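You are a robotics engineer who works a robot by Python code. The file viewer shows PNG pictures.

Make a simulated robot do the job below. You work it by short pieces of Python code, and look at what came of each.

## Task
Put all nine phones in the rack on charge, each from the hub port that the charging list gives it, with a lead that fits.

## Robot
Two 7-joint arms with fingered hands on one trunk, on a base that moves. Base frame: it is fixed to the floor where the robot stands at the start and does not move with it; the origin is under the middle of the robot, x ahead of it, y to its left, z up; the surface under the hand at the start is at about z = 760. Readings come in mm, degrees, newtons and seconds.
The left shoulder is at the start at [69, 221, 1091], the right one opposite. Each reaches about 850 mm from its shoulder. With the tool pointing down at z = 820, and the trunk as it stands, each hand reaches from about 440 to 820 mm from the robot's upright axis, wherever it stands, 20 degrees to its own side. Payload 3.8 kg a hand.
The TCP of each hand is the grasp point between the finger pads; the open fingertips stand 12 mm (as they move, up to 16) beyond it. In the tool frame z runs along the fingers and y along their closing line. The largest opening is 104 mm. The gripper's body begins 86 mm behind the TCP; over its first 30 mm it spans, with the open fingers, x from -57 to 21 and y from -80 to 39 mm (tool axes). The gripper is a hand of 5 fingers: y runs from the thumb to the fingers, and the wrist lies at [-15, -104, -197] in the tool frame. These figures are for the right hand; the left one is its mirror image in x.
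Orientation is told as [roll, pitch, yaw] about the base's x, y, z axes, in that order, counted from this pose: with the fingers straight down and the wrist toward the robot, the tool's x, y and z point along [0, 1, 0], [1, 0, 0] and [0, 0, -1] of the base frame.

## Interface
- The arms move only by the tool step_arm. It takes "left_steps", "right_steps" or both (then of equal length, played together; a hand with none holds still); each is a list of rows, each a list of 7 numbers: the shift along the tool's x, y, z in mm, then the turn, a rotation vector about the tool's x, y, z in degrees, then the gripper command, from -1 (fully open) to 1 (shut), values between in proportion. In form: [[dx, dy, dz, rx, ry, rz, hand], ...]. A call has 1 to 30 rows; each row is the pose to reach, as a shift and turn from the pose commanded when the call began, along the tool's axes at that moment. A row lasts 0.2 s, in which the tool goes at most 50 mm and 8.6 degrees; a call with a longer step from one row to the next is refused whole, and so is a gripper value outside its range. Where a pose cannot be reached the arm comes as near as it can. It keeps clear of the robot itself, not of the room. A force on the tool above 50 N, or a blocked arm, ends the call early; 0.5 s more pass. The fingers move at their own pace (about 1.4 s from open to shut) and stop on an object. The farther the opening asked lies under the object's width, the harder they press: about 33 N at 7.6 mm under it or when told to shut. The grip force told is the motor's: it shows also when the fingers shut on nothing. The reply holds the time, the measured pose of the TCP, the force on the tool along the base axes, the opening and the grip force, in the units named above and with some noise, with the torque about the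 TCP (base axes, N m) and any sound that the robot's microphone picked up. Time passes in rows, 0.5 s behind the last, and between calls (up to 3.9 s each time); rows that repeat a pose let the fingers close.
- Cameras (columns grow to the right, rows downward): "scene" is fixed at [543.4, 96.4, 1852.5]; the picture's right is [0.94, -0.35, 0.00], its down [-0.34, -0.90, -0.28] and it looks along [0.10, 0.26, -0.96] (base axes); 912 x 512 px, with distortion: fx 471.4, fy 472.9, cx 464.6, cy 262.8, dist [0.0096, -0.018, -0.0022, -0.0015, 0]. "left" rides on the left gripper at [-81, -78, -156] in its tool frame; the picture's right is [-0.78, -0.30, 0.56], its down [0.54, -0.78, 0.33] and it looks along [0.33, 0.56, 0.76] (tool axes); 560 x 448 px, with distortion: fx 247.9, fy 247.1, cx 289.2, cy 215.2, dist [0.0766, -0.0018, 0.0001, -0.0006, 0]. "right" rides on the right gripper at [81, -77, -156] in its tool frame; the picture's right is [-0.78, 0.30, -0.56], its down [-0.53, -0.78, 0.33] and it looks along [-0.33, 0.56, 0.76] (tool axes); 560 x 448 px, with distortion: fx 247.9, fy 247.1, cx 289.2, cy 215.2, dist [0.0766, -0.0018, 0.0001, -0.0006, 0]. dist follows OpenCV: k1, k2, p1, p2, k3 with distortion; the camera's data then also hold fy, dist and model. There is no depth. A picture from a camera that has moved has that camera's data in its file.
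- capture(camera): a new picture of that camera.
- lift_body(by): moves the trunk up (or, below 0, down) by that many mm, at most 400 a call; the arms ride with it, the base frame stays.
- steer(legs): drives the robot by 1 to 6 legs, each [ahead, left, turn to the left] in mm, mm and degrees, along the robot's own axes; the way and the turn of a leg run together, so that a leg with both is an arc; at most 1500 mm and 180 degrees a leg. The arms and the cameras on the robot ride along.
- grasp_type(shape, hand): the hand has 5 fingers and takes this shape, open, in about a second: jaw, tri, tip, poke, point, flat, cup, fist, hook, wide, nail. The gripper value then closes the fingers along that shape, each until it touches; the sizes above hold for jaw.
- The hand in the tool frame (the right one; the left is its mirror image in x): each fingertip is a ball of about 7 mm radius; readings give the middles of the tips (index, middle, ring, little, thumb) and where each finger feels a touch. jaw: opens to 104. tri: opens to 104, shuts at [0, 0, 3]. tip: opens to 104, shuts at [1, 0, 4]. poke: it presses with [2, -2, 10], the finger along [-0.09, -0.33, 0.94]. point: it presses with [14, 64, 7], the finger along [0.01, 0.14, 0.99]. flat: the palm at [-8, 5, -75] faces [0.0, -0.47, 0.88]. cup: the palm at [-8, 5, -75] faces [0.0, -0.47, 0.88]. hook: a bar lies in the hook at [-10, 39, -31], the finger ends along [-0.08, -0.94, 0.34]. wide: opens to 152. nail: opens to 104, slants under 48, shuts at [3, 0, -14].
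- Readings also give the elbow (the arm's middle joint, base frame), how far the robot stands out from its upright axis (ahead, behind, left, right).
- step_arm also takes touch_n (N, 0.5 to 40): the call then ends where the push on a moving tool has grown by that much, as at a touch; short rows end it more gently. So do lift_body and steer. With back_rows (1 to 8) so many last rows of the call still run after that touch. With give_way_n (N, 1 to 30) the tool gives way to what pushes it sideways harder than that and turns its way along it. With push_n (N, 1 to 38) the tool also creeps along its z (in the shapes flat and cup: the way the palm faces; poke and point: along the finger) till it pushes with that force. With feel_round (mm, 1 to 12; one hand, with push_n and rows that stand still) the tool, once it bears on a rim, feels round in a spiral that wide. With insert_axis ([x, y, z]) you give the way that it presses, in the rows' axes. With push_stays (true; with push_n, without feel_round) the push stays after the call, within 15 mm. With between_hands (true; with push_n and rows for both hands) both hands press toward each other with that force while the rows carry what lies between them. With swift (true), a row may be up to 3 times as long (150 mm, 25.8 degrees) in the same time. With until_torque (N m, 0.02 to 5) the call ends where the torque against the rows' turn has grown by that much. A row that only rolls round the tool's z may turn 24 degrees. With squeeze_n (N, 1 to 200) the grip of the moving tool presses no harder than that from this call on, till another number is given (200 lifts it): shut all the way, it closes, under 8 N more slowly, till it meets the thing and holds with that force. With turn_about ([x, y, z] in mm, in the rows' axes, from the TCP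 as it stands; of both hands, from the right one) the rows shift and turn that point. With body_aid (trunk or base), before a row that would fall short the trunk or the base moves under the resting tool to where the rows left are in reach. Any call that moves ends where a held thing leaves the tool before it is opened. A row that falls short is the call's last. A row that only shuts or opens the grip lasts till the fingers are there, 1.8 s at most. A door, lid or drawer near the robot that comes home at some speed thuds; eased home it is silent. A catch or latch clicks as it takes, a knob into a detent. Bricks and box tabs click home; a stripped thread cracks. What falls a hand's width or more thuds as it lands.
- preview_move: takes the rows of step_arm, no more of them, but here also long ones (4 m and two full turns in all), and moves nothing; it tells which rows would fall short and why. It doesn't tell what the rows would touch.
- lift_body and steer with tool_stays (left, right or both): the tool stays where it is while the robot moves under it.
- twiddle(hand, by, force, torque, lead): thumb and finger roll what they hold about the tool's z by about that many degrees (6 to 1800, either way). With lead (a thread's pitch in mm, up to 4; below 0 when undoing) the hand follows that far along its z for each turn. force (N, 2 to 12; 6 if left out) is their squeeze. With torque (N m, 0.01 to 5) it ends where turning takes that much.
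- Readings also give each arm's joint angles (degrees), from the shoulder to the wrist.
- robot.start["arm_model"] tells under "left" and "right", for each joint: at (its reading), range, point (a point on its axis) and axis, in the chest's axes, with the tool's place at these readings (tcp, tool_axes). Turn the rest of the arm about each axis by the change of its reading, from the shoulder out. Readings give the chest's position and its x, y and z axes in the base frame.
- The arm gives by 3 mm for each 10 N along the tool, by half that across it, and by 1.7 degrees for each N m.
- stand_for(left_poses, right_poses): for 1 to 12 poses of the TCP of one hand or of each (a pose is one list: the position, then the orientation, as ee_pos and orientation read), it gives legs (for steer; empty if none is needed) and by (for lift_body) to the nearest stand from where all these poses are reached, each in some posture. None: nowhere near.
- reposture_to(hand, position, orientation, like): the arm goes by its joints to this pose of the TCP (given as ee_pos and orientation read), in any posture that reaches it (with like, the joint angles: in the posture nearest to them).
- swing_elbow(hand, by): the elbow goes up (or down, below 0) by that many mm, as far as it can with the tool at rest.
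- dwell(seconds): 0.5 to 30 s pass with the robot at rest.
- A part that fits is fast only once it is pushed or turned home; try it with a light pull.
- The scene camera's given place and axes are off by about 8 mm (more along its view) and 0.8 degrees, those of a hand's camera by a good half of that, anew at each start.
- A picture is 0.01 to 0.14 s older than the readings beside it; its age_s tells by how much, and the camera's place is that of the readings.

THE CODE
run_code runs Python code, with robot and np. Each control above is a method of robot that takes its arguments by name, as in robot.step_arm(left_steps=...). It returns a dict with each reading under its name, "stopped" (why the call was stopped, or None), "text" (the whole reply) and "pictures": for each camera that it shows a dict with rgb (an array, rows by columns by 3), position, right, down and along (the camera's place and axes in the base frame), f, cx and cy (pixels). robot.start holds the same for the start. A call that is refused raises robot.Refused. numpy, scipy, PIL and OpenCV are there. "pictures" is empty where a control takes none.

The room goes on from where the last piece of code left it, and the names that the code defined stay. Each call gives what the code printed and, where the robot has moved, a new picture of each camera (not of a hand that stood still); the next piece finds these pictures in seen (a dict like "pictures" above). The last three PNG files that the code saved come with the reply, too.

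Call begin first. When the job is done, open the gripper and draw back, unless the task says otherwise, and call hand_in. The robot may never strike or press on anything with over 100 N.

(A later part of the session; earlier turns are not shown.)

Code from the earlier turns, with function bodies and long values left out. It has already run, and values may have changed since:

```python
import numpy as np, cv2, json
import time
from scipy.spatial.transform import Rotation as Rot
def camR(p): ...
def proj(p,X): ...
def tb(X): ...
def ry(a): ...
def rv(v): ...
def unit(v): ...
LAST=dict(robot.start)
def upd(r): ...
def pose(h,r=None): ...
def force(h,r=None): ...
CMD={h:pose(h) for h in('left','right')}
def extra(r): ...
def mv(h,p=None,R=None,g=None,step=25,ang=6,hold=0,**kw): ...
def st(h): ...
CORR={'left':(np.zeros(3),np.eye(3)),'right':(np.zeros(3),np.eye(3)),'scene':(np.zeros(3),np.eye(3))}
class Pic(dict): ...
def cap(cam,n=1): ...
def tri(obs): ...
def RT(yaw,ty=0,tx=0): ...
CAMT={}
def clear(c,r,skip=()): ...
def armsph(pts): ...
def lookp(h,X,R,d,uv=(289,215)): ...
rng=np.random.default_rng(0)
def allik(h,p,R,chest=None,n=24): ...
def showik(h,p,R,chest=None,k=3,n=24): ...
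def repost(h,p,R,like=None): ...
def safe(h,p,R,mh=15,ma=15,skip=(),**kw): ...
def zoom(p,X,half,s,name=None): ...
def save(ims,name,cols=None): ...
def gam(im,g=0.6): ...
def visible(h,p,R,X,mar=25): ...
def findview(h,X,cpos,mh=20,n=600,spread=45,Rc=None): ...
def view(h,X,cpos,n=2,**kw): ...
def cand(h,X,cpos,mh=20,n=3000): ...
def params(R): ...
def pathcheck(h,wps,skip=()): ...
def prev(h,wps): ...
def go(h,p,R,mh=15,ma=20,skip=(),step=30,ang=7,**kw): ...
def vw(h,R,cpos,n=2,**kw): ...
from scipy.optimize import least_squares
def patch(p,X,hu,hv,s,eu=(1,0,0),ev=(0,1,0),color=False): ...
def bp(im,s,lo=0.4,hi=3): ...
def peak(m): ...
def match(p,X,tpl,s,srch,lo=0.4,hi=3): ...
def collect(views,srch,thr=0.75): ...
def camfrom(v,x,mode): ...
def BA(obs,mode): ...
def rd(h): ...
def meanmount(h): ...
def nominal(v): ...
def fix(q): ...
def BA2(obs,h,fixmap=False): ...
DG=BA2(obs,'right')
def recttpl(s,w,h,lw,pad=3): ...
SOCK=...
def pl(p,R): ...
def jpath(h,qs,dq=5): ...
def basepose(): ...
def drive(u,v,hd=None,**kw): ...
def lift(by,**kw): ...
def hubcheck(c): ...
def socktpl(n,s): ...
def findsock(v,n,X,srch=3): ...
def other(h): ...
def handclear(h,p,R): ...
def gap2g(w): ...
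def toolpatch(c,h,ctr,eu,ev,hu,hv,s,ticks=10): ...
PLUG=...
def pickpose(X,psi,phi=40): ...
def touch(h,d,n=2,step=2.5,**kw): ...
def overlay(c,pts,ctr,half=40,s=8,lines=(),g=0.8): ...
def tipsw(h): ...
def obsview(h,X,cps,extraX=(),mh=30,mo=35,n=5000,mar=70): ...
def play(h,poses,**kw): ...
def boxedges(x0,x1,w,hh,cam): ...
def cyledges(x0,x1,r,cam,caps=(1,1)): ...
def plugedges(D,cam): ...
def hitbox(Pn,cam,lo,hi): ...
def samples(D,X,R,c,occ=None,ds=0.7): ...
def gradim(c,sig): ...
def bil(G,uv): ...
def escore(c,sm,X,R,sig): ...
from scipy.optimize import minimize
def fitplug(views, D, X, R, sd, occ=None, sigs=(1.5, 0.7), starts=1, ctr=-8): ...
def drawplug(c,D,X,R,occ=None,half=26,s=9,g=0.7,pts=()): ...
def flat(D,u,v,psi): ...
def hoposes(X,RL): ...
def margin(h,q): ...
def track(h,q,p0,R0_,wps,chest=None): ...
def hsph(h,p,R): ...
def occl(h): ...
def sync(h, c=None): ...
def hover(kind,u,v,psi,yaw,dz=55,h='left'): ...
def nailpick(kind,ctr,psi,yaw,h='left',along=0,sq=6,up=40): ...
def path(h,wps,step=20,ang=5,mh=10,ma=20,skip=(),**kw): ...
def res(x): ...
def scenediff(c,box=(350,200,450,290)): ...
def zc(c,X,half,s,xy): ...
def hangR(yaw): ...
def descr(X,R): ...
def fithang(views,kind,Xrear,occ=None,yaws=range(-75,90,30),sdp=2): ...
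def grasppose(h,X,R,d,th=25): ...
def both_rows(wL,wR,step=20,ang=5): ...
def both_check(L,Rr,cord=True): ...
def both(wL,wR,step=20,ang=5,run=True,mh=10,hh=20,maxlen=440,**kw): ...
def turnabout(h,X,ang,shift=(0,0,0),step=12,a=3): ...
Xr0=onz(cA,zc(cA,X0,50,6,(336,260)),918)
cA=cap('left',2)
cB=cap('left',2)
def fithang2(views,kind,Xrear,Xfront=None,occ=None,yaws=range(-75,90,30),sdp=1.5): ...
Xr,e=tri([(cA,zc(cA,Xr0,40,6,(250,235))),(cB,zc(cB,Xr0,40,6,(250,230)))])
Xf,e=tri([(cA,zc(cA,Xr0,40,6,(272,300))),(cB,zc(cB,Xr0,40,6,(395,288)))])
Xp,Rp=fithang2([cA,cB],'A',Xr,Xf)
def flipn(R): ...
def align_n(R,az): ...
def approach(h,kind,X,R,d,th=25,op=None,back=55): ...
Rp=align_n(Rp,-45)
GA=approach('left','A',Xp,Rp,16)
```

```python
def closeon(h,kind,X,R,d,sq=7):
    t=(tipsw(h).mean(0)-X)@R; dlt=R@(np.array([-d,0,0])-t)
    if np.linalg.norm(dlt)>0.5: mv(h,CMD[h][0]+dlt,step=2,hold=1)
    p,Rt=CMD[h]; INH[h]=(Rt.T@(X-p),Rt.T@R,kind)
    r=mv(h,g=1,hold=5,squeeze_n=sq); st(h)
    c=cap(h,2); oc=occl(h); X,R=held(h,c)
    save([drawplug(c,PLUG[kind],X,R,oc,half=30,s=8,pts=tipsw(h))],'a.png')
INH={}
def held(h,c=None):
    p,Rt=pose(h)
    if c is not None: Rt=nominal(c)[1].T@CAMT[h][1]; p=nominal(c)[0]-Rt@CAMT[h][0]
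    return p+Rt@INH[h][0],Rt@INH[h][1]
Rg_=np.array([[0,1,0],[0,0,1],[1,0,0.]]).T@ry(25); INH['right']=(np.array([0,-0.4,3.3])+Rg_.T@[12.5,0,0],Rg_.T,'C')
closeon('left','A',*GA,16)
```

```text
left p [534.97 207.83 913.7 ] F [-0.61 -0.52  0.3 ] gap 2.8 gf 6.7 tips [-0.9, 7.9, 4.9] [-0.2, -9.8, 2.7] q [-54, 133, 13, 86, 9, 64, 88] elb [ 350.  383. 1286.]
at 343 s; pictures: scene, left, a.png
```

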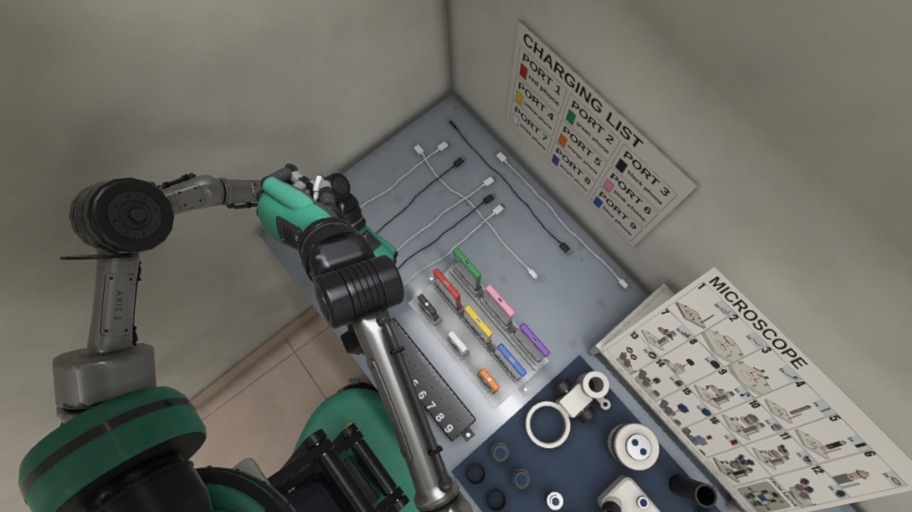

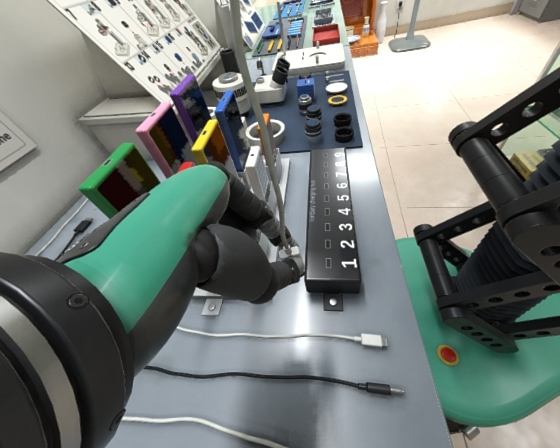

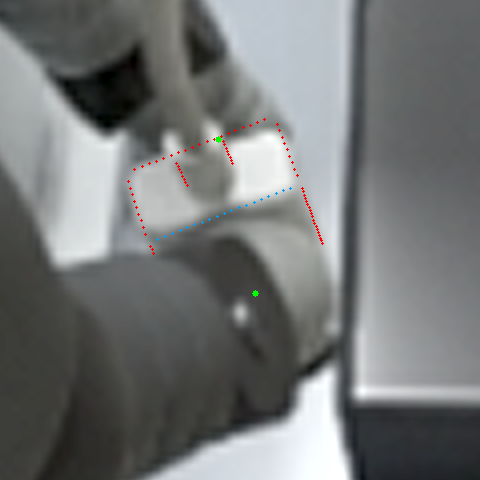

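```python
wL=[([560,290,1000],RT(-45,-15,-5)),([640,290,1130],RT(-25,0,-35))]
wR=[([590,120,1280],RT(85,-35,0)),([660,-20,1220],RT(35,5,0))]
r=both(wL,wR,step=14,ang=4); st('left'); st('right')
```

```text
left p [ 638.92  290.21 1130.4 ] F [-0.61 -0.21  0.1 ] gap 1.5 gf 7.8 tips [-0.6, 7.1, 3.7] [0.4, -10.5, 3.0] q [22, 116, -27, 118, 15, 9, 91] elb [ 152.  445. 1321.]
right p [ 660.21  -19.07 1221.5 ] F [-0.73 -0.27  0.1 ] gap 0.9 gf 6.4 tips [1.0, 7.5, 4.0] [0.4, -9.0, 3.2] q [143, 18, -121, 81, 131, -51, 17] elb [ 357. -338. 1405.]
at 351 s; pictures: scene, right, left
```

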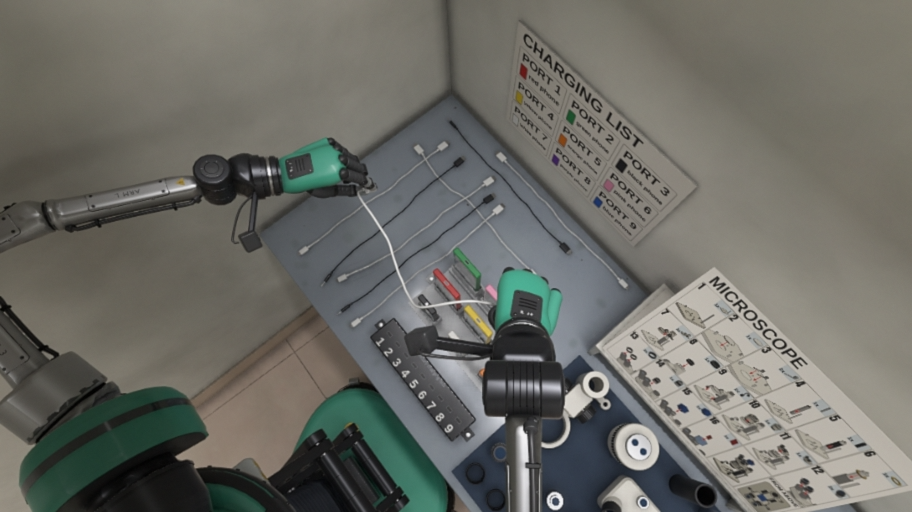

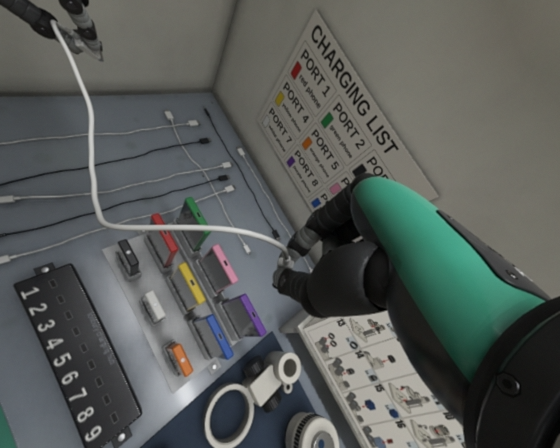

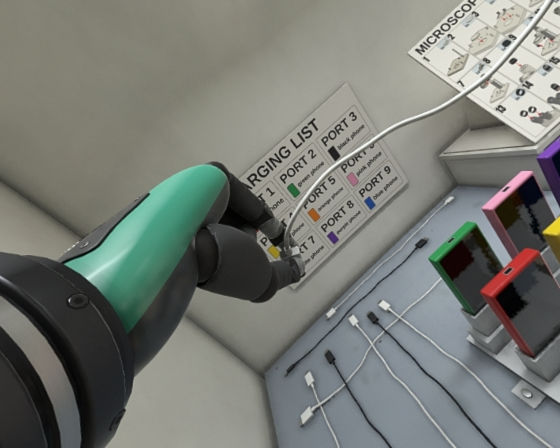

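```python
def relview(c,h):
    # the picture's camera expressed in the tool frame of hand h (for pictures taken now)
    q=Pic(c); 
    if c['cam']==h:
        dt,dR=CORR[h]; t,Rm=CAMT[h]; q['position']=t+Rm.T@dt; q['right'],q['down'],q['along']=dR@Rm
    else:
        p,R=pose(h); co=cap(h); Rn=nominal(co)[1]; R=Rn.T@CAMT[h][1]; p=nominal(co)[0]-R@CAMT[h][0]
        q['position']=R.T@(c['position']-p); q['right'],q['down'],q['along']=camR(c)@R
    p,R=pose(h); oc=occl(h); q['occ']=((oc[0]-p)@R,oc[1]); q['tips']=np.array(LAST[h+'_fingertips'])[[0,4]]
    return q
P0=np.array([700,20,1200.])
r=both([([761,130,1175],RT(-20,0,-60))],[(P0,RT(15,25))],step=14,ang=4); upd(robot.dwell(seconds=1))
m1=relview(cap('left',2),'right'); m0=relview(cap('right',2),'right')
r=both([([761,130,1175],RT(-20,0,-60))],[(P0,RT(70,10))],step=14,ang=4); upd(robot.dwell(seconds=1))
m2=relview(cap('left',2),'right'); st('left'); st('right')
save([drawplug(m,PLUG['C'],*INH['right'][:2],m['occ'],half=34,s=7,pts=m['tips']) for m in(m0,m1,m2)],'a.png')
```

```text
left p [ 761.35  129.   1174.8 ] F [0.57 0.11 0.5 ] gap 1.3 gf 6.8 tips [-0.6, 7.1, 3.7] [-1.4, -10.9, 3.0] q [-54, 119, 49, 111, -34, -34, 136] elb [ 310.  416. 1277.]
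right p [ 700.2    18.45 1199.7 ] F [-0.2   0.92  0.2 ] gap 3.5 gf 7.2 tips [2.2, 8.7, 4.5] [0.8, -8.6, 2.7] q [116, 2, -97, 36, 136, -77, -32] elb [ 432. -252. 1308.]
at 361 s; pictures: scene, right, left, a.png
```

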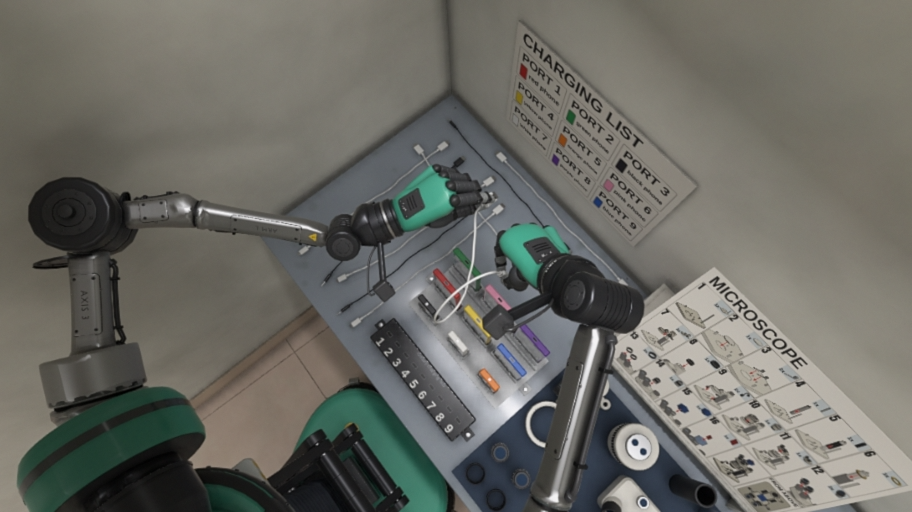

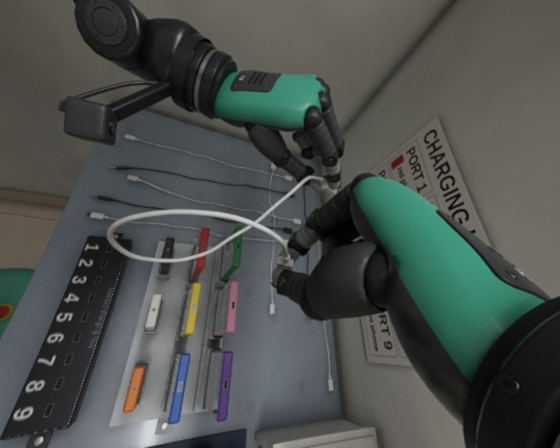

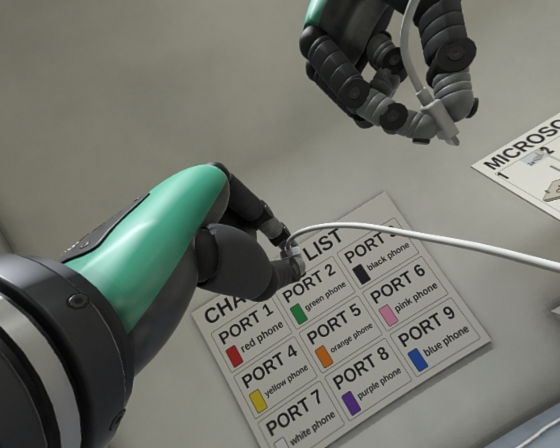

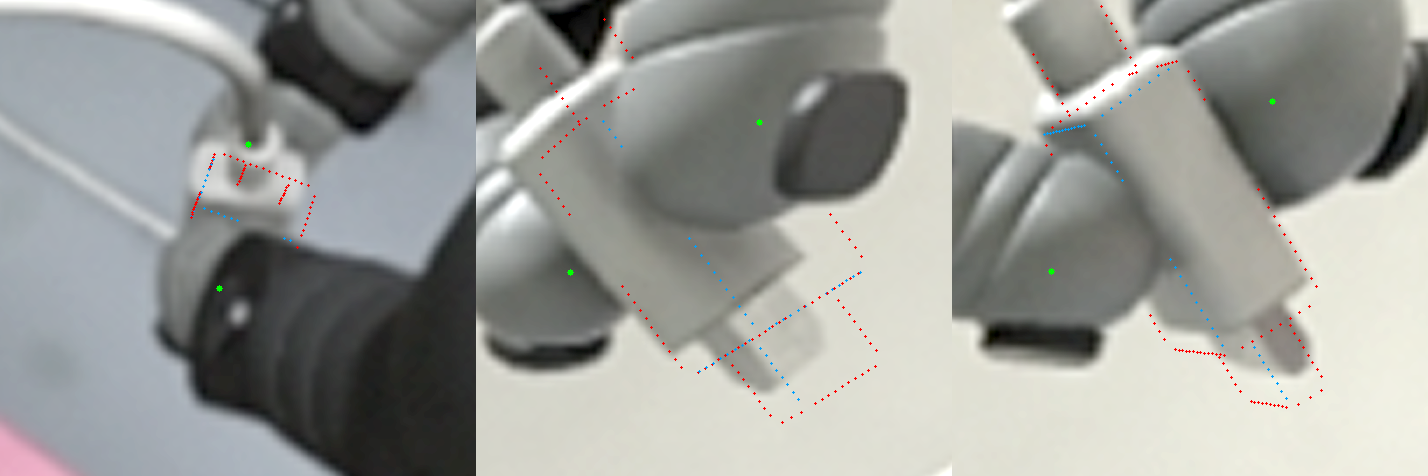

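```python
def fitheld(h,ms,sd=(2,2,1,6,3,8),starts=6,sdo=0.5,show=True,name='a.png',D=None,init=None):
    X0_,R0_,kind=INH[h]; D=D or PLUG[kind]
    if init is not None: X0_,R0_=init
    sd=np.array(sd,float); 
    if kind=='J': sd[3]=1e-3
    oth=[i for i,m in enumerate(ms) if m['cam']!=h]; cc=np.array([-D['L']*0.62,0,0])
    def ps(z,i):
        x=z[:6]*sd; R1=R0_@rv(x[3:]); X1=X0_+R0_@(cc+x[:3])-R1@cc
        if i in oth: X1=X1+sdo*z[6+3*oth.index(i):9+3*oth.index(i)]
        return X1,R1
    best=[]
    for k in range(starts):
        z=np.r_[rng.normal(size=6)*(0.8 if k else 0),np.zeros(3*len(oth))]
        for sig in((3,1.6,0.8,0.8) if k%2==0 else (1.6,0.8,0.8)):
            sm=[samples(D,*ps(z,i),m,m['occ'],0.5) for i,m in enumerate(ms)]
            f=lambda z:-sum(escore(m,sm[i],*ps(z,i),sig) for i,m in enumerate(ms))+2*(z**2).sum()
            o=minimize(f,z,method='L-BFGS-B',options={'eps':0.01,'maxiter':25}); z=o.x
        best.append((o.fun,z))
    best.sort(key=lambda a:a[0]); z=best[0][1]; X,R=ps(z,-1)
    print('fits',[(round(a[0]),(ps(a[1],-1)[0]+ps(a[1],-1)[1][:,0]*D['tl']).round(1).tolist()) for a in best[:3]],'delta',z[:6]*sd,'offs',z[6:]*sdo)
    print('tip',X+R[:,0]*D['tl'],'axis',R[:,0],'n',R[:,2],'pinch',((ms[-1]['tips'].mean(0)-X)@R))
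    if show: save([drawplug(m,D,*ps(z,i),m['occ'],half=36 if i in oth else 24,s=6 if i in oth else 9) for i,m in enumerate(ms)],name)
    INH[h]=(X,R,kind); return X,R
t0=time.time(); fitheld('right',[m0,m1,m2]); print(time.time()-t0)
```

```text
fits [(-844, [-6.6, -0.7, 18.7]), (-843, [-6.6, -0.7, 18.6]), (-791, [-6.2, -0.5, 18.7])] delta [-2.28  1.28  0.26  1.69  1.65 -2.27] offs [ 0.38 -0.15 -0.34 -0.58 -0.1   0.57]
tip [-6.58 -0.7  18.65] axis [-0.46 -0.03  0.89] n [-0.04  1.    0.01] pinch [-10.6    0.3    0.24]
14.971623420715332
at 361 s; pictures: a.png
```

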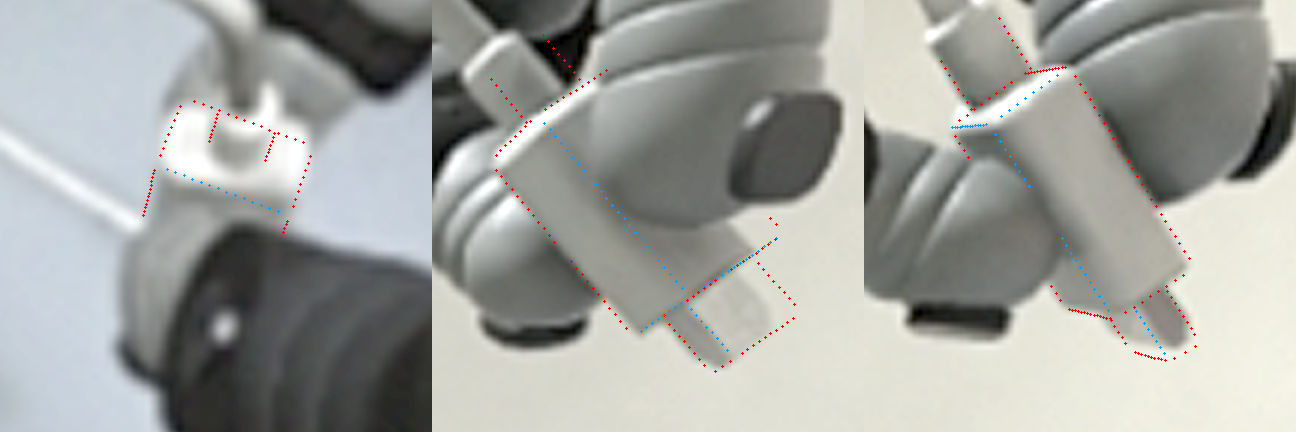

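```python
def section(w,hh,r,k=4):
    r=min(r,hh/2-1e-3,w/2-1e-3); P_=[]
    for q,(sy,sz) in enumerate(((1,1),(-1,1),(-1,-1),(1,-1))):
        for a in np.radians(q*90+np.linspace(0,90,k+1)): P_.append([sy*(w/2-r)+r*np.cos(a),sz*(hh/2-r)+r*np.sin(a)])
    return np.array(P_)
def prism(x0,x1,w,hh,r,cam,caps=(1,1),inner=0.25):
    S=section(w,hh,r); n=len(S); S2=np.roll(S,-1,0); d=S2-S; nr=np.c_[d[:,1],-d[:,0]]; vis=((cam[1:]-S)*nr).sum(1)>0; E=[]
    for i in range(n):
        if vis[i]!=vis[i-1]: E.append((np.r_[x0,S[i]],np.r_[x1,S[i]],1.))
        elif inner and i%5==2 and vis[(i+2)%n] and vis[i-3] and r<0.3*hh: E.append((np.r_[x0,S[i]],np.r_[x1,S[i]],inner))
    for x,sg,on in((x0,-1,caps[0]),(x1,1,caps[1])):
        if not on: continue
        cv=(cam[0]-x)*sg>0
        for i in range(n):
            if (cv or vis[i]) and np.linalg.norm(d[i])>0.05: E.append((np.r_[x,S[i]],np.r_[x,S2[i]],0.5 if(cv and vis[i]) else 1.))
    return E
def plugedges(D,cam):
    return prism(-D['L'],0,D['W'],D['H'],D['r'],cam)+prism(0,D['tl'],D['tw'],D['th'],D['tr'],cam,(0,1))+prism(-D['L']-D['rl'],-D['L'],D['rd'],D['rd'],9,cam,(0,0))
def samples(D,X,R,c,occ=None,ds=0.7):
    cam=R.T@(c['position']-X);Pn=[];Tn=[];W=[]
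    for p,q,w in plugedges(D,cam):
        L=np.linalg.norm(q-p);n=max(1,int(L/ds)); t=(np.arange(n)+.5)/n
        Pn.append(p+np.outer(t,q-p));Tn.append(np.tile((q-p)/L,(n,1)));W.append(np.full(n,w*L/n/ds))
    Pn=np.vstack(Pn);Tn=np.vstack(Tn);W=np.concatenate(W); e=0.3*min(D['r'],D['H']/2)+.05; et=0.3*min(D['tr'],D['th']/2)+.05
    ok=~hitbox(Pn,cam,np.array([-D['L']+.05,-D['W']/2+e,-D['H']/2+e]),np.array([-.05,D['W']/2-e,D['H']/2-e]))
    ok&=~hitbox(Pn,cam,np.array([0,-D['tw']/2+et,-D['th']/2+et]),np.array([D['tl']-.05,D['tw']/2-et,D['th']/2-et]))
    ok&=~hitbox(Pn,cam,np.array([-D['L']-20,-1.6,-1.6]),np.array([-D['L'],1.6,1.6]))
    if occ is not None:
        G=Pn@R.T+X; d=c['position']-G; Ld=np.linalg.norm(d,axis=1); d/=Ld[:,None]; w=occ[0][None]-G[:,None]; t=np.clip((w*d[:,None]).sum(2),0,Ld[:,None])
        ok&=(np.linalg.norm(w-t[...,None]*d[:,None],axis=2)>occ[1][None]).all(1)
    return Pn[ok],Tn[ok],W[ok]
def drawplug(c,D,X,R,occ=None,half=26,s=9,g=0.7,pts=()):
    ctr=X+R@[-8,0,0]; im=zoom(c,ctr,half,s); lo,hi=np.percentile(im,[0.5,99.5]); im=gam(np.clip((im-lo*0.7)/max(hi-lo*0.7,1)*255,0,255),g).copy(); o=proj(c,ctr)-half
    Pn,Tn,W=samples(D,X,R,c,occ,0.8)
    for uv in np.nan_to_num((proj(c,Pn@R.T+X)-o)*s): cv2.circle(im,(int(round(uv[0])),int(round(uv[1]))),1,(255,0,0),-1)
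    for Y in pts: uv=np.nan_to_num((proj(c,Y)-o)*s); cv2.circle(im,(int(round(uv[0])),int(round(uv[1]))),3,(0,255,0),-1)
    return im
PLUG['C'].update(r=1.0,tr=1.2,rl=7.5,rd=4.6); PLUG['A'].update(r=1.1,tr=0.3,rl=7.5,rd=4.6); PLUG['J'].update(r=9,tr=9,rl=7.5,rd=4.6)
def fitdims(h,ms,keys=('L','W','H','tl','tw','th')):
    X,R,kind=INH[h]; D=dict(PLUG[kind]); oth=[i for i,m in enumerate(ms) if m['cam']!=h]; nk=len(keys)
    def un(z):
        Dd=dict(D); 
        for k,v in zip(keys,z[:nk]): Dd[k]=D[k]+0.4*v
        return Dd,X+R@z[nk:nk+3]*0.5,R@rv(z[nk+3:nk+6]*2)
    def f(z):
        Dd,X1,R1=un(z); t=0
        for i,m in enumerate(ms):
            Xi=X1+(0.5*z[nk+6+3*oth.index(i):nk+9+3*oth.index(i)] if i in oth else 0); t+=escore(m,samples(Dd,Xi,R1,m,m['occ'],0.5),Xi,R1,0.8)
        return -t+2*(z**2).sum()
    o=minimize(f,np.zeros(nk+6+3*len(oth)),method='Powell',options={'maxiter':3,'xtol':0.05}); Dd,X1,R1=un(o.x); print(o.fun,{k:round(Dd[k],2) for k in keys}); return Dd,X1,R1
t0=time.time(); fitheld('right',[m0,m1,m2],sd=(1,1,1,4,3,4),starts=2,show=False)
Dd,X1,R1=fitdims('right',[m0,m1,m2]); fitheld('right',[m0,m1,m2],sd=(1,1,1,4,3,4),starts=2,D=Dd,init=(X1,R1)); print(time.time()-t0)
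```

```text
fits [(-796, [-7.2, -0.7, 18.2]), (-795, [-7.1, -0.7, 18.3])] delta [-0.07 -0.09  0.18 -4.57  0.45 -1.97] offs [ 0.87  0.43 -0.12 -0.28 -0.19  0.51]
tip [-7.22 -0.66 18.24] axis [-0.49 -0.04  0.87] n [0.03 1.   0.06] pinch [-10.55   0.46   0.11]
-829.0113343653644 {'L': np.float64(20.99), 'W': np.float64(11.53), 'H': np.float64(6.33), 'tl': np.float64(6.36), 'tw': np.float64(8.49), 'th': np.float64(2.74)}
fits [(-812, [-7.1, -0.5, 18.0]), (-737, [-7.6, 0.1, 17.5])] delta [ 0.13 -0.62 -0.06 -1.16 -0.18  0.92] offs [ 0.57  0.56  0.13 -0.04 -0.22  0.19]
tip [-7.15 -0.48 18.03] axis [-0.49 -0.03  0.87] n [0.05 1.   0.07] pinch [-10.46   0.5    0.02]
12.37282419204712
at 361 s; pictures: a.png
```

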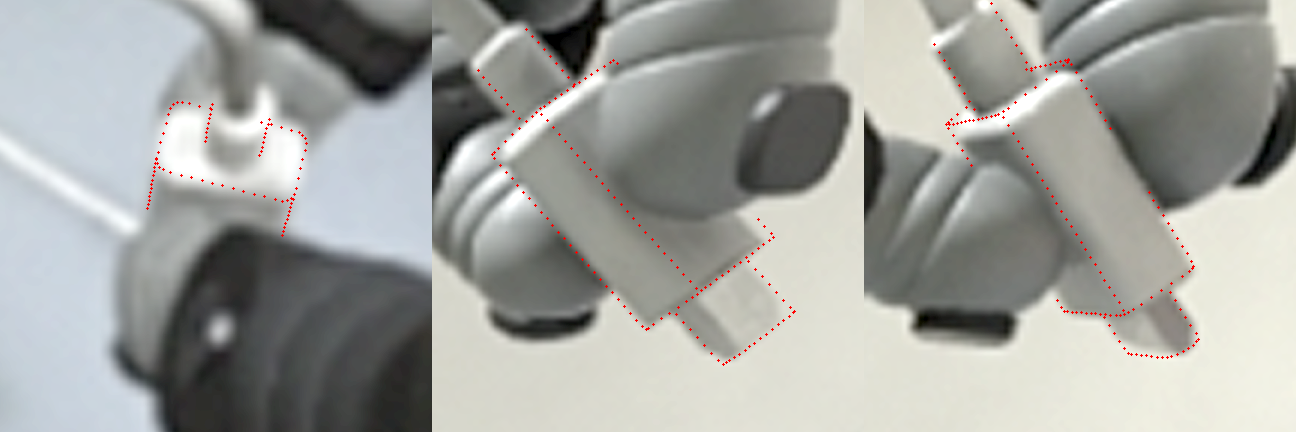

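```python
PLUG['C'].update(L=20.6,W=11.5,H=6.3,tl=6.4,tw=8.3,th=2.6)
mv('right',g=1,hold=2,squeeze_n=12); mv('left',g=1,hold=2,squeeze_n=12); st('left'); st('right')
m2=relview(cap('left',2),'right')
r=both([([761,130,1175],RT(-20,0,-60))],[(P0,RT(15,25))],step=14,ang=4); upd(robot.dwell(seconds=1))
m1=relview(cap('left',2),'right'); m0=relview(cap('right',2),'right')
fitheld('right',[m0,m1,m2],sd=(1,1,1,4,3,4),starts=4)
```

```text
left p [ 761.35  129.   1174.8 ] F [-0.06  0.13  0.  ] gap 0.7 gf 11.5 tips [-1.5, 7.3, 5.5] [-0.1, -9.9, 3.0] q [-54, 119, 49, 111, -34, -34, 136] elb [ 310.  416. 1277.]
right p [ 700.26   18.32 1199.7 ] F [-0.57 -0.11 -0.2 ] gap 1.8 gf 12.3 tips [4.0, 7.8, 3.8] [-0.6, -7.7, 2.5] q [116, 2, -97, 36, 136, -77, -32] elb [ 432. -252. 1308.]
fits [(-804, [-6.3, 0.5, 18.5]), (-802, [-6.2, 0.5, 18.5]), (-771, [-6.6, 0.6, 18.4])] delta [-0.06  1.41  0.51 -5.26 -1.53 -1.63] offs [ 0.58  0.04  0.15 -0.15 -0.1   0.41]
tip [-6.3   0.49 18.49] axis [-0.51 -0.    0.86] n [0.14 0.99 0.09] pinch [-10.87  -0.85  -0.64]
at 368 s; pictures: scene, right, a.png
```

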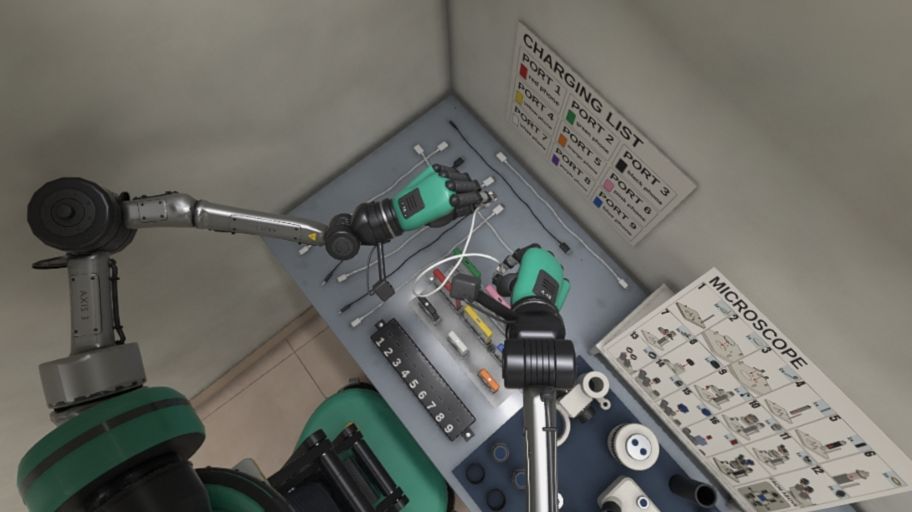

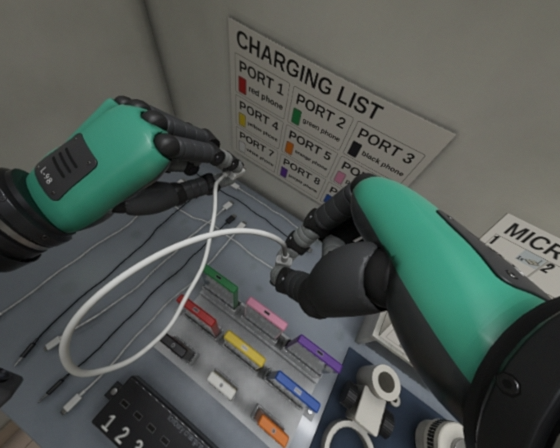

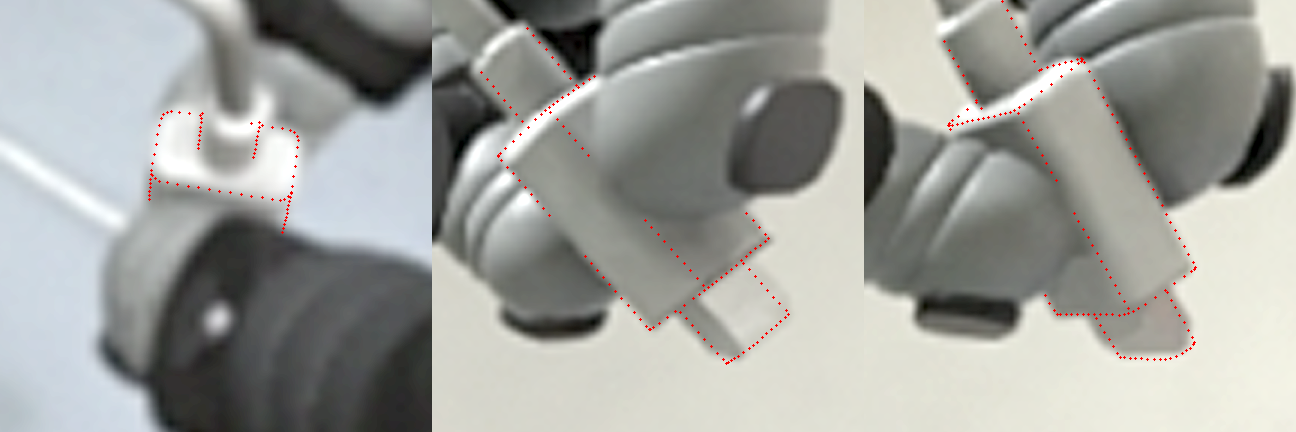

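```python
mv('right',g=1,hold=2,squeeze_n=9); mv('left',g=1,hold=2,squeeze_n=9); upd(robot.dwell(seconds=2)); st('left'); st('right')
m1=relview(cap('left',2),'right'); m0=relview(cap('right',2),'right')
fitheld('right',[m0,m1],sd=(0.7,0.7,0.7,3,2,3),starts=2,name='b.png')
RACKYAW=0.35
def toolfor(h,Xtip,yaw=RACKYAW):
    X,Rin,kind=INH[h]; Rp=hangR(yaw); R=Rp@Rin.T; return np.asarray(Xtip,float)-R@(X+Rin[:,0]*PLUG[kind]['tl']),R
pR,RR=toolfor('right',SOCK['blue']+[0,0,60]); print(pR,params(RR))
r=both([([680,200,1150],RT(-10,-10,-30)),([540,150,1080],RT(0,-25))],[([670,-50,1130],RR),(pR,RR)],step=14,ang=4); st('left'); st('right')
```

```text
left p [ 760.58  131.61 1175.4 ] F [ 0.06 -0.13 -0.7 ] gap 1.2 gf 9.4 tips [-1.7, 8.8, 4.2] [-0.8, -10.1, 3.4] q [-53, 119, 48, 111, -34, -34, 136] elb [ 308.  417. 1275.]
right p [ 699.28   21.22 1200.7 ] F [-1.11 -0.13  0.  ] gap 1.8 gf 8.6 tips [0.3, 6.9, 3.7] [-0.4, -9.0, 2.9] q [133, 17, -117, 76, 124, -44, 44] elb [ 391. -330. 1371.]
fits [(-471, [-7.8, -0.5, 18.2]), (-470, [-7.8, -0.4, 18.3])] delta [ 0.56 -1.02 -1.04  4.61  0.44 -0.77] offs [ 0.23 -0.14  0.41]
tip [-7.83 -0.47 18.22] axis [-0.52 -0.01  0.85] n [0.07 1.   0.05] pinch [-10.38  -1.09  -0.82]
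[ 662.27  -78.96 1003.63] [-4.43 31.5  -0.57]
left p [ 538.91  148.53 1078.  ] F [ 0.15 -0.48 -0.7 ] gap 1.7 gf 8.6 tips [-2.6, 8.1, 4.1] [-1.2, -9.9, 3.0] q [7, 126, -4, 136, 101, -22, 58] elb [ 183.  412. 1380.]
right p [ 662.94  -79.1  1003.2 ] F [ 0.46  1.   -0.4 ] gap 2.2 gf 8.7 tips [0.3, 6.9, 3.7] [-0.2, -8.7, 2.6] q [118, 40, -125, 111, 54, -33, 111] elb [ 377. -438. 1287.]
at 377 s; pictures: scene, right, left, b.png
```

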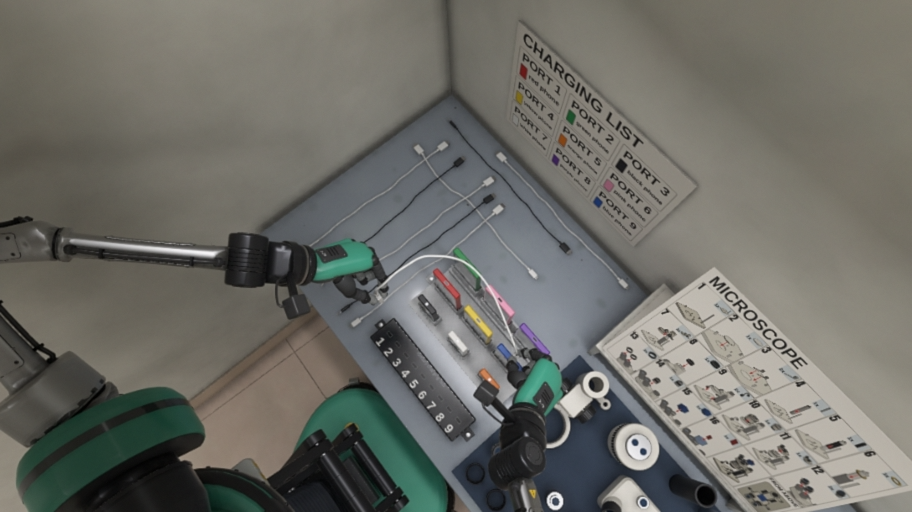

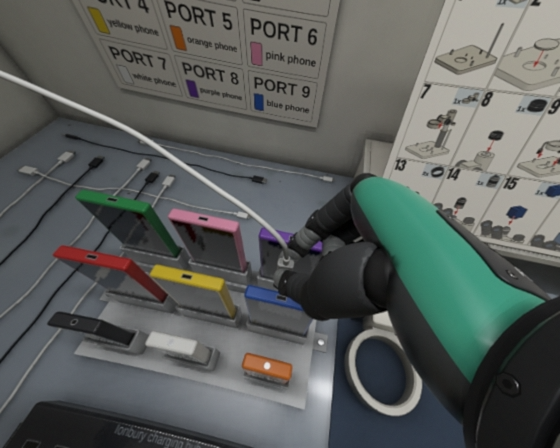

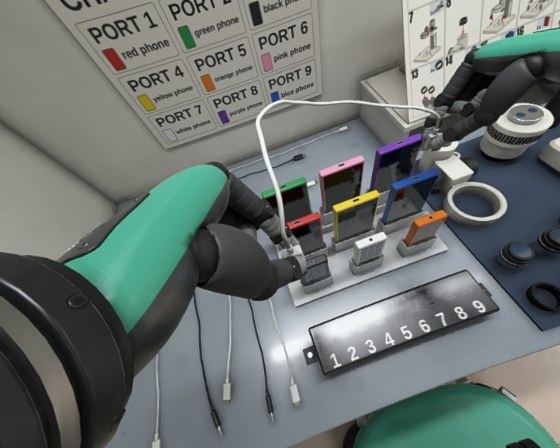

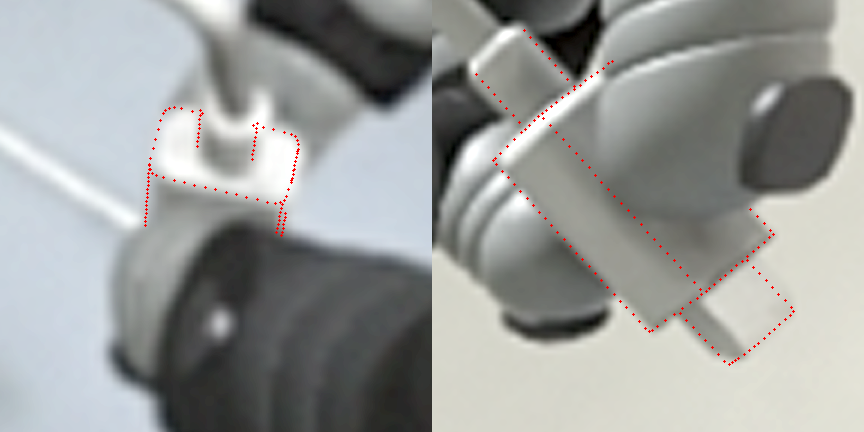

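```python
USED=set()
def pnp(c,verbose=True,srch=2.5):
    o=[];names=[]
    for n in SOCK:
        if n in USED or (c['position'][2]-SOCK[n][2])<0.45*np.linalg.norm(c['position']-SOCK[n]): continue
        f=findsock(c,n,SOCK[n],srch)
        if f and f[1]>0.8: o.append((SOCK[n],proj(c,f[0]),0.2)); names.append(n)
    for v,k,uv,cc in collect([c],srch+1,0.85): o.append((DG[k],uv,0.12)); names.append(k+1)
    if len(o)<2: print('pnp: too few',names); return c
    X=np.array([a[0] for a in o]);uv=np.array([a[1] for a in o]);w=np.array([a[2] for a in o])[:,None]; p0=c['position'].copy();Rc=camR(c)
    def mk(x):
        q=dict(c); q['position']=p0+x[:3]; q['right'],q['down'],q['along']=rv(x[3:])@Rc; return q
    sol=least_squares(lambda x:np.r_[((proj(mk(x),X)-uv)/w).ravel(),x[:3]/0.7,x[3:]/0.08],np.zeros(6),loss='soft_l1')
    q=mk(sol.x)
    for k in('position','right','down','along'): c[k]=q[k]
    if verbose: print('pnp',names,sol.x,'rms',np.sqrt((((proj(q,X)-uv))**2).mean()).round(2))
    return c
def toolfromcam(c):
    h=c['cam']; dt,dR=CORR[h]; t,Rm=CAMT[h]; R=camR(c).T@(dR@Rm); return c['position']-R@(t+Rm.T@dt),R
def locate(h,n=2):
    c=pnp(cap(h,n)); CMD[h]=toolfromcam(c); return c
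def tipnow(h):
    p,R=CMD[h]; X,Rin,kind=INH[h]; return p+R@(X+Rin[:,0]*PLUG[kind]['tl'])
def owncheck(h,c,ref=None):
    m=relview(c,h); X,R,kind=INH[h]
    X1,R1,x,s_=fitplug([m],PLUG[kind],X,R,[0.2,1,1,0 if kind=='J' else 4,0,0],m['occ'],(1.2,0.7),starts=2); print('own view shift',x,round(s_,2))
    return drawplug(m,PLUG[kind],X,R,m['occ'],half=24,s=9)
c=locate('right'); i0=owncheck('right',c)
pR,RR=toolfor('right',SOCK['blue']+[0,0,4]); print(clear(*hsph('right',pR-[0,0,10],RR)))
mv('right',pR,RR,step=8,hold=1); c=locate('right'); print('tip-socket',tipnow('right')-SOCK['blue']); st('right')
cl=pnp(cap('left',2)); p,R=CMD['right']
save([i0,owncheck('right',c),drawplug(cl,PLUG['C'],p+R@INH['right'][0],R@INH['right'][1],half=24,s=9,pts=[SOCK['blue']])],'a.png')
```

```text
pnp ['black', 'white', 'red', 'yellow', 'green', 'pink'] [-1.49  0.65  0.39  0.04  0.05 -0.02] rms 0.2
own view shift [-0.01 -0.92 -0.33 -0.6   0.    0.  ] 0.99
(7.7, 'row2', 5)
pnp ['black', 'white', 'red', 'yellow', 'green', 'pink', 'purple'] [ 0.08 -0.6   0.12 -0.    0.04  0.01] rms 0.13
tip-socket [-0.04  0.3   4.17]
right p [662.61 -78.24 948.1 ] F [0.4  0.81 0.4 ] gap 2.0 gf 9.1 tips [0.3, 6.9, 3.7] [-0.2, -8.7, 2.6] q [109, 39, -124, 108, 43, -32, 116] elb [ 392. -438. 1257.]
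pnp ['white', 'orange', 'red', 'yellow', 'blue', 'pink', 1, 2, 3, 4, 5, 6, 7, 8, 9] [-0.02 -0.32 -1.08 -0.    0.02 -0.01] rms 0.08
own view shift [ 0.   -0.86 -0.19 -0.26  0.    0.  ] 0.91
at 380 s; pictures: scene, right, a.png
```

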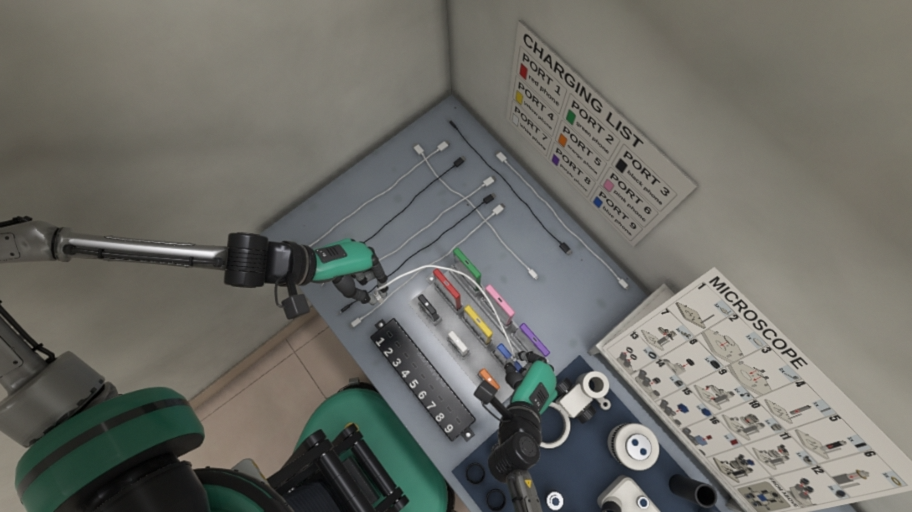

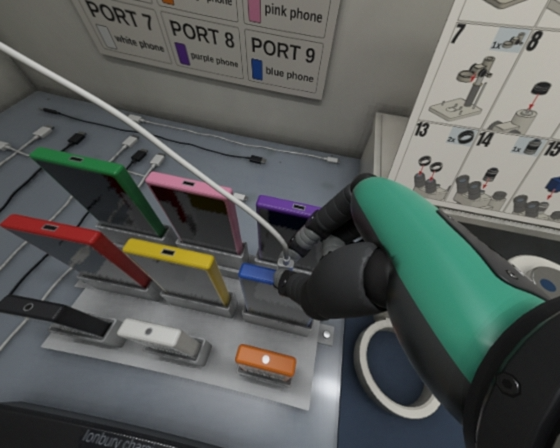

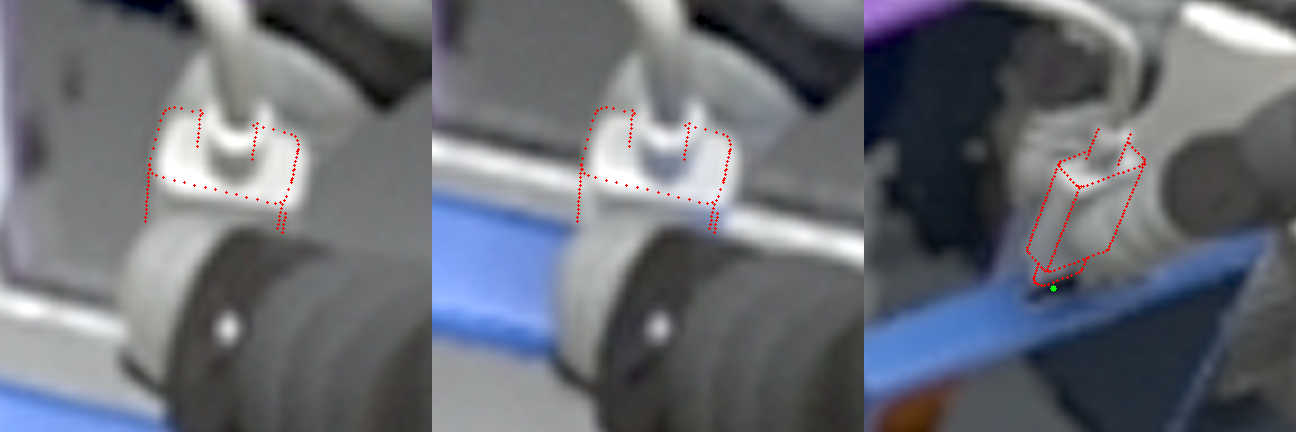

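```python
X,Rin,k_=INH['right']; INH['right']=(X+Rin@[0,-0.7,-0.2],Rin,k_)
pR,RR=toolfor('right',SOCK['blue']+[0,0,3]); mv('right',pR,RR,step=2,hold=1); c=locate('right'); print('tip-socket',tipnow('right')-SOCK['blue'])
r=touch('right',[0,0,-11],3,0.7); st('right'); print(extra(r))
c=locate('right'); print('tip-socket',tipnow('right')-SOCK['blue'])
cl=pnp(cap('left',2)); p,R=CMD['right']
save([owncheck('right',c),drawplug(cl,PLUG['C'],p+R@INH['right'][0],R@INH['right'][1],half=24,s=9,pts=[SOCK['blue']])],'a.png')
```

```text
pnp ['black', 'white', 'red', 'yellow', 'green', 'pink', 'purple'] [-0.27 -0.66 -0.19  0.02  0.04 -0.  ] rms 0.14
tip-socket [-0.54 -0.51  3.01]
right p [662.45 -78.4  943.4 ] F [-0.55 -0.65  2.2 ] gap 2.0 gf 9.5 tips [0.3, 6.9, 3.7] [0.4, -8.7, 3.3] q [108, 40, -124, 108, 41, -32, 117] elb [ 394. -438. 1249.]
right joints allow a turn about the tool's z of: [140.0, -360.0] | stopped in row 8 (right hand): the force on the tool changed by as much as was asked; the commanded pose now lies on the row's line, as far along as the tool got
pnp ['black', 'white', 'red', 'yellow', 'green', 'pink', 'purple'] [-0.14  0.14 -0.09  0.02  0.06  0.03] rms 0.09
tip-socket [-0.28  0.79 -0.58]
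pnp ['black', 'white', 'orange', 'red', 'yellow', 'pink', 'purple', 1, 2, 3, 4, 5, 6, 7, 8, 9] [-0.28 -0.33 -1.09 -0.04  0.03 -0.03] rms 0.06
own view shift [-0.01  0.79  0.13 -0.13  0.    0.  ] 0.97
at 382 s; pictures: scene, right, a.png
```

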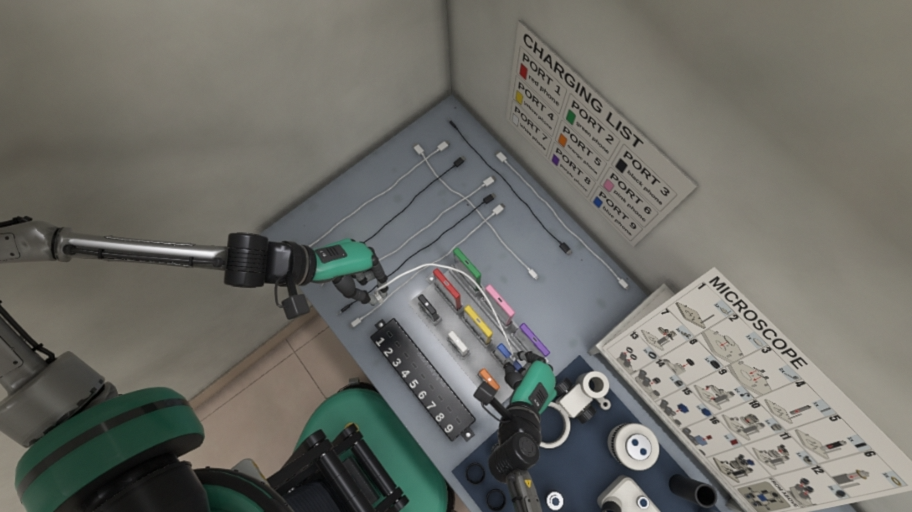

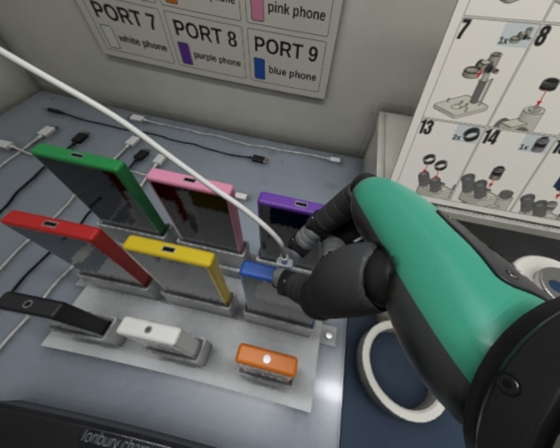

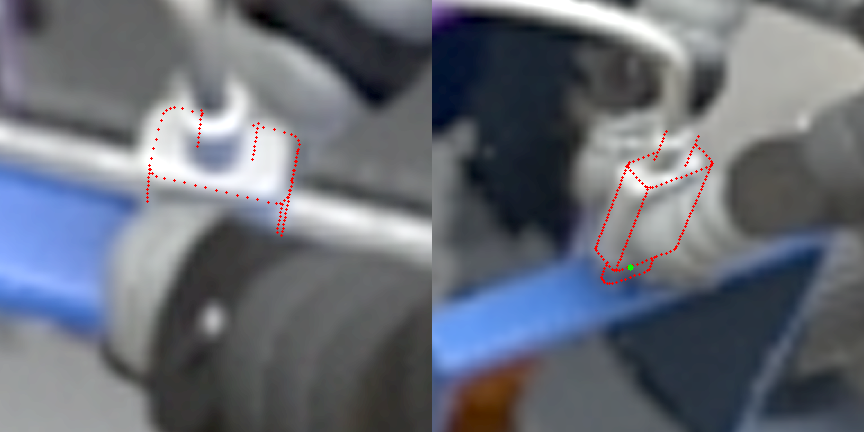

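```python
def probe(h,d,n=1,sock=None):
    for i in range(n):
        p0=CMD[h][0].copy(); r=mv(h,p0+np.array(d,float),hold=2); CMD[h]=(p0+np.array(d,float),CMD[h][1])
        F=tb(r[h+'_mean force']) if h+'_mean force' in r else force(h)
        print('z',pose(h)[0],'F',F,'tips',LAST[h+'_fingertips'][0],LAST[h+'_fingertips'][4],extra(r).split('|',1)[1:] )
        if r['stopped']: break
probe('right',[0,-0.4,-1.0],3)
c=locate('right'); print('tip-socket',tipnow('right')-SOCK['blue'])
cl=pnp(cap('left',2)); p,R=CMD['right']
save([owncheck('right',c),gam(zoom(cl,SOCK['blue']+[0,0,8],24,9))],'a.png')
```

```text
z [663.02 -77.97 943.1 ] F [ 0.01 -0.34  1.28] tips [0.3, 6.9, 3.7] [0.4, -8.7, 3.3] []
z [663.05 -78.19 943.1 ] F [-0.17 -0.42  2.68] tips [0.3, 6.9, 3.7] [0.4, -8.7, 3.3] []
z [663.5 -79.3 942.7] F [-0.71 -0.06  4.18] tips [0.3, 6.9, 3.7] [0.4, -8.7, 3.3] []
pnp ['black', 'white', 'red', 'yellow', 'green', 'pink', 'purple'] [ 0.39 -0.96  0.19  0.01  0.01 -0.  ] rms 0.11
tip-socket [ 0.41 -1.21 -1.18]
pnp ['black', 'white', 'orange', 'red', 'yellow', 'pink', 1, 2, 3, 4, 5, 6, 7, 8, 9] [-0.17 -0.35 -1.07 -0.03  0.03 -0.02] rms 0.06
own view shift [-0.02  0.23  0.07  0.23  0.    0.  ] 0.98
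at 385 s; pictures: scene, a.png
```

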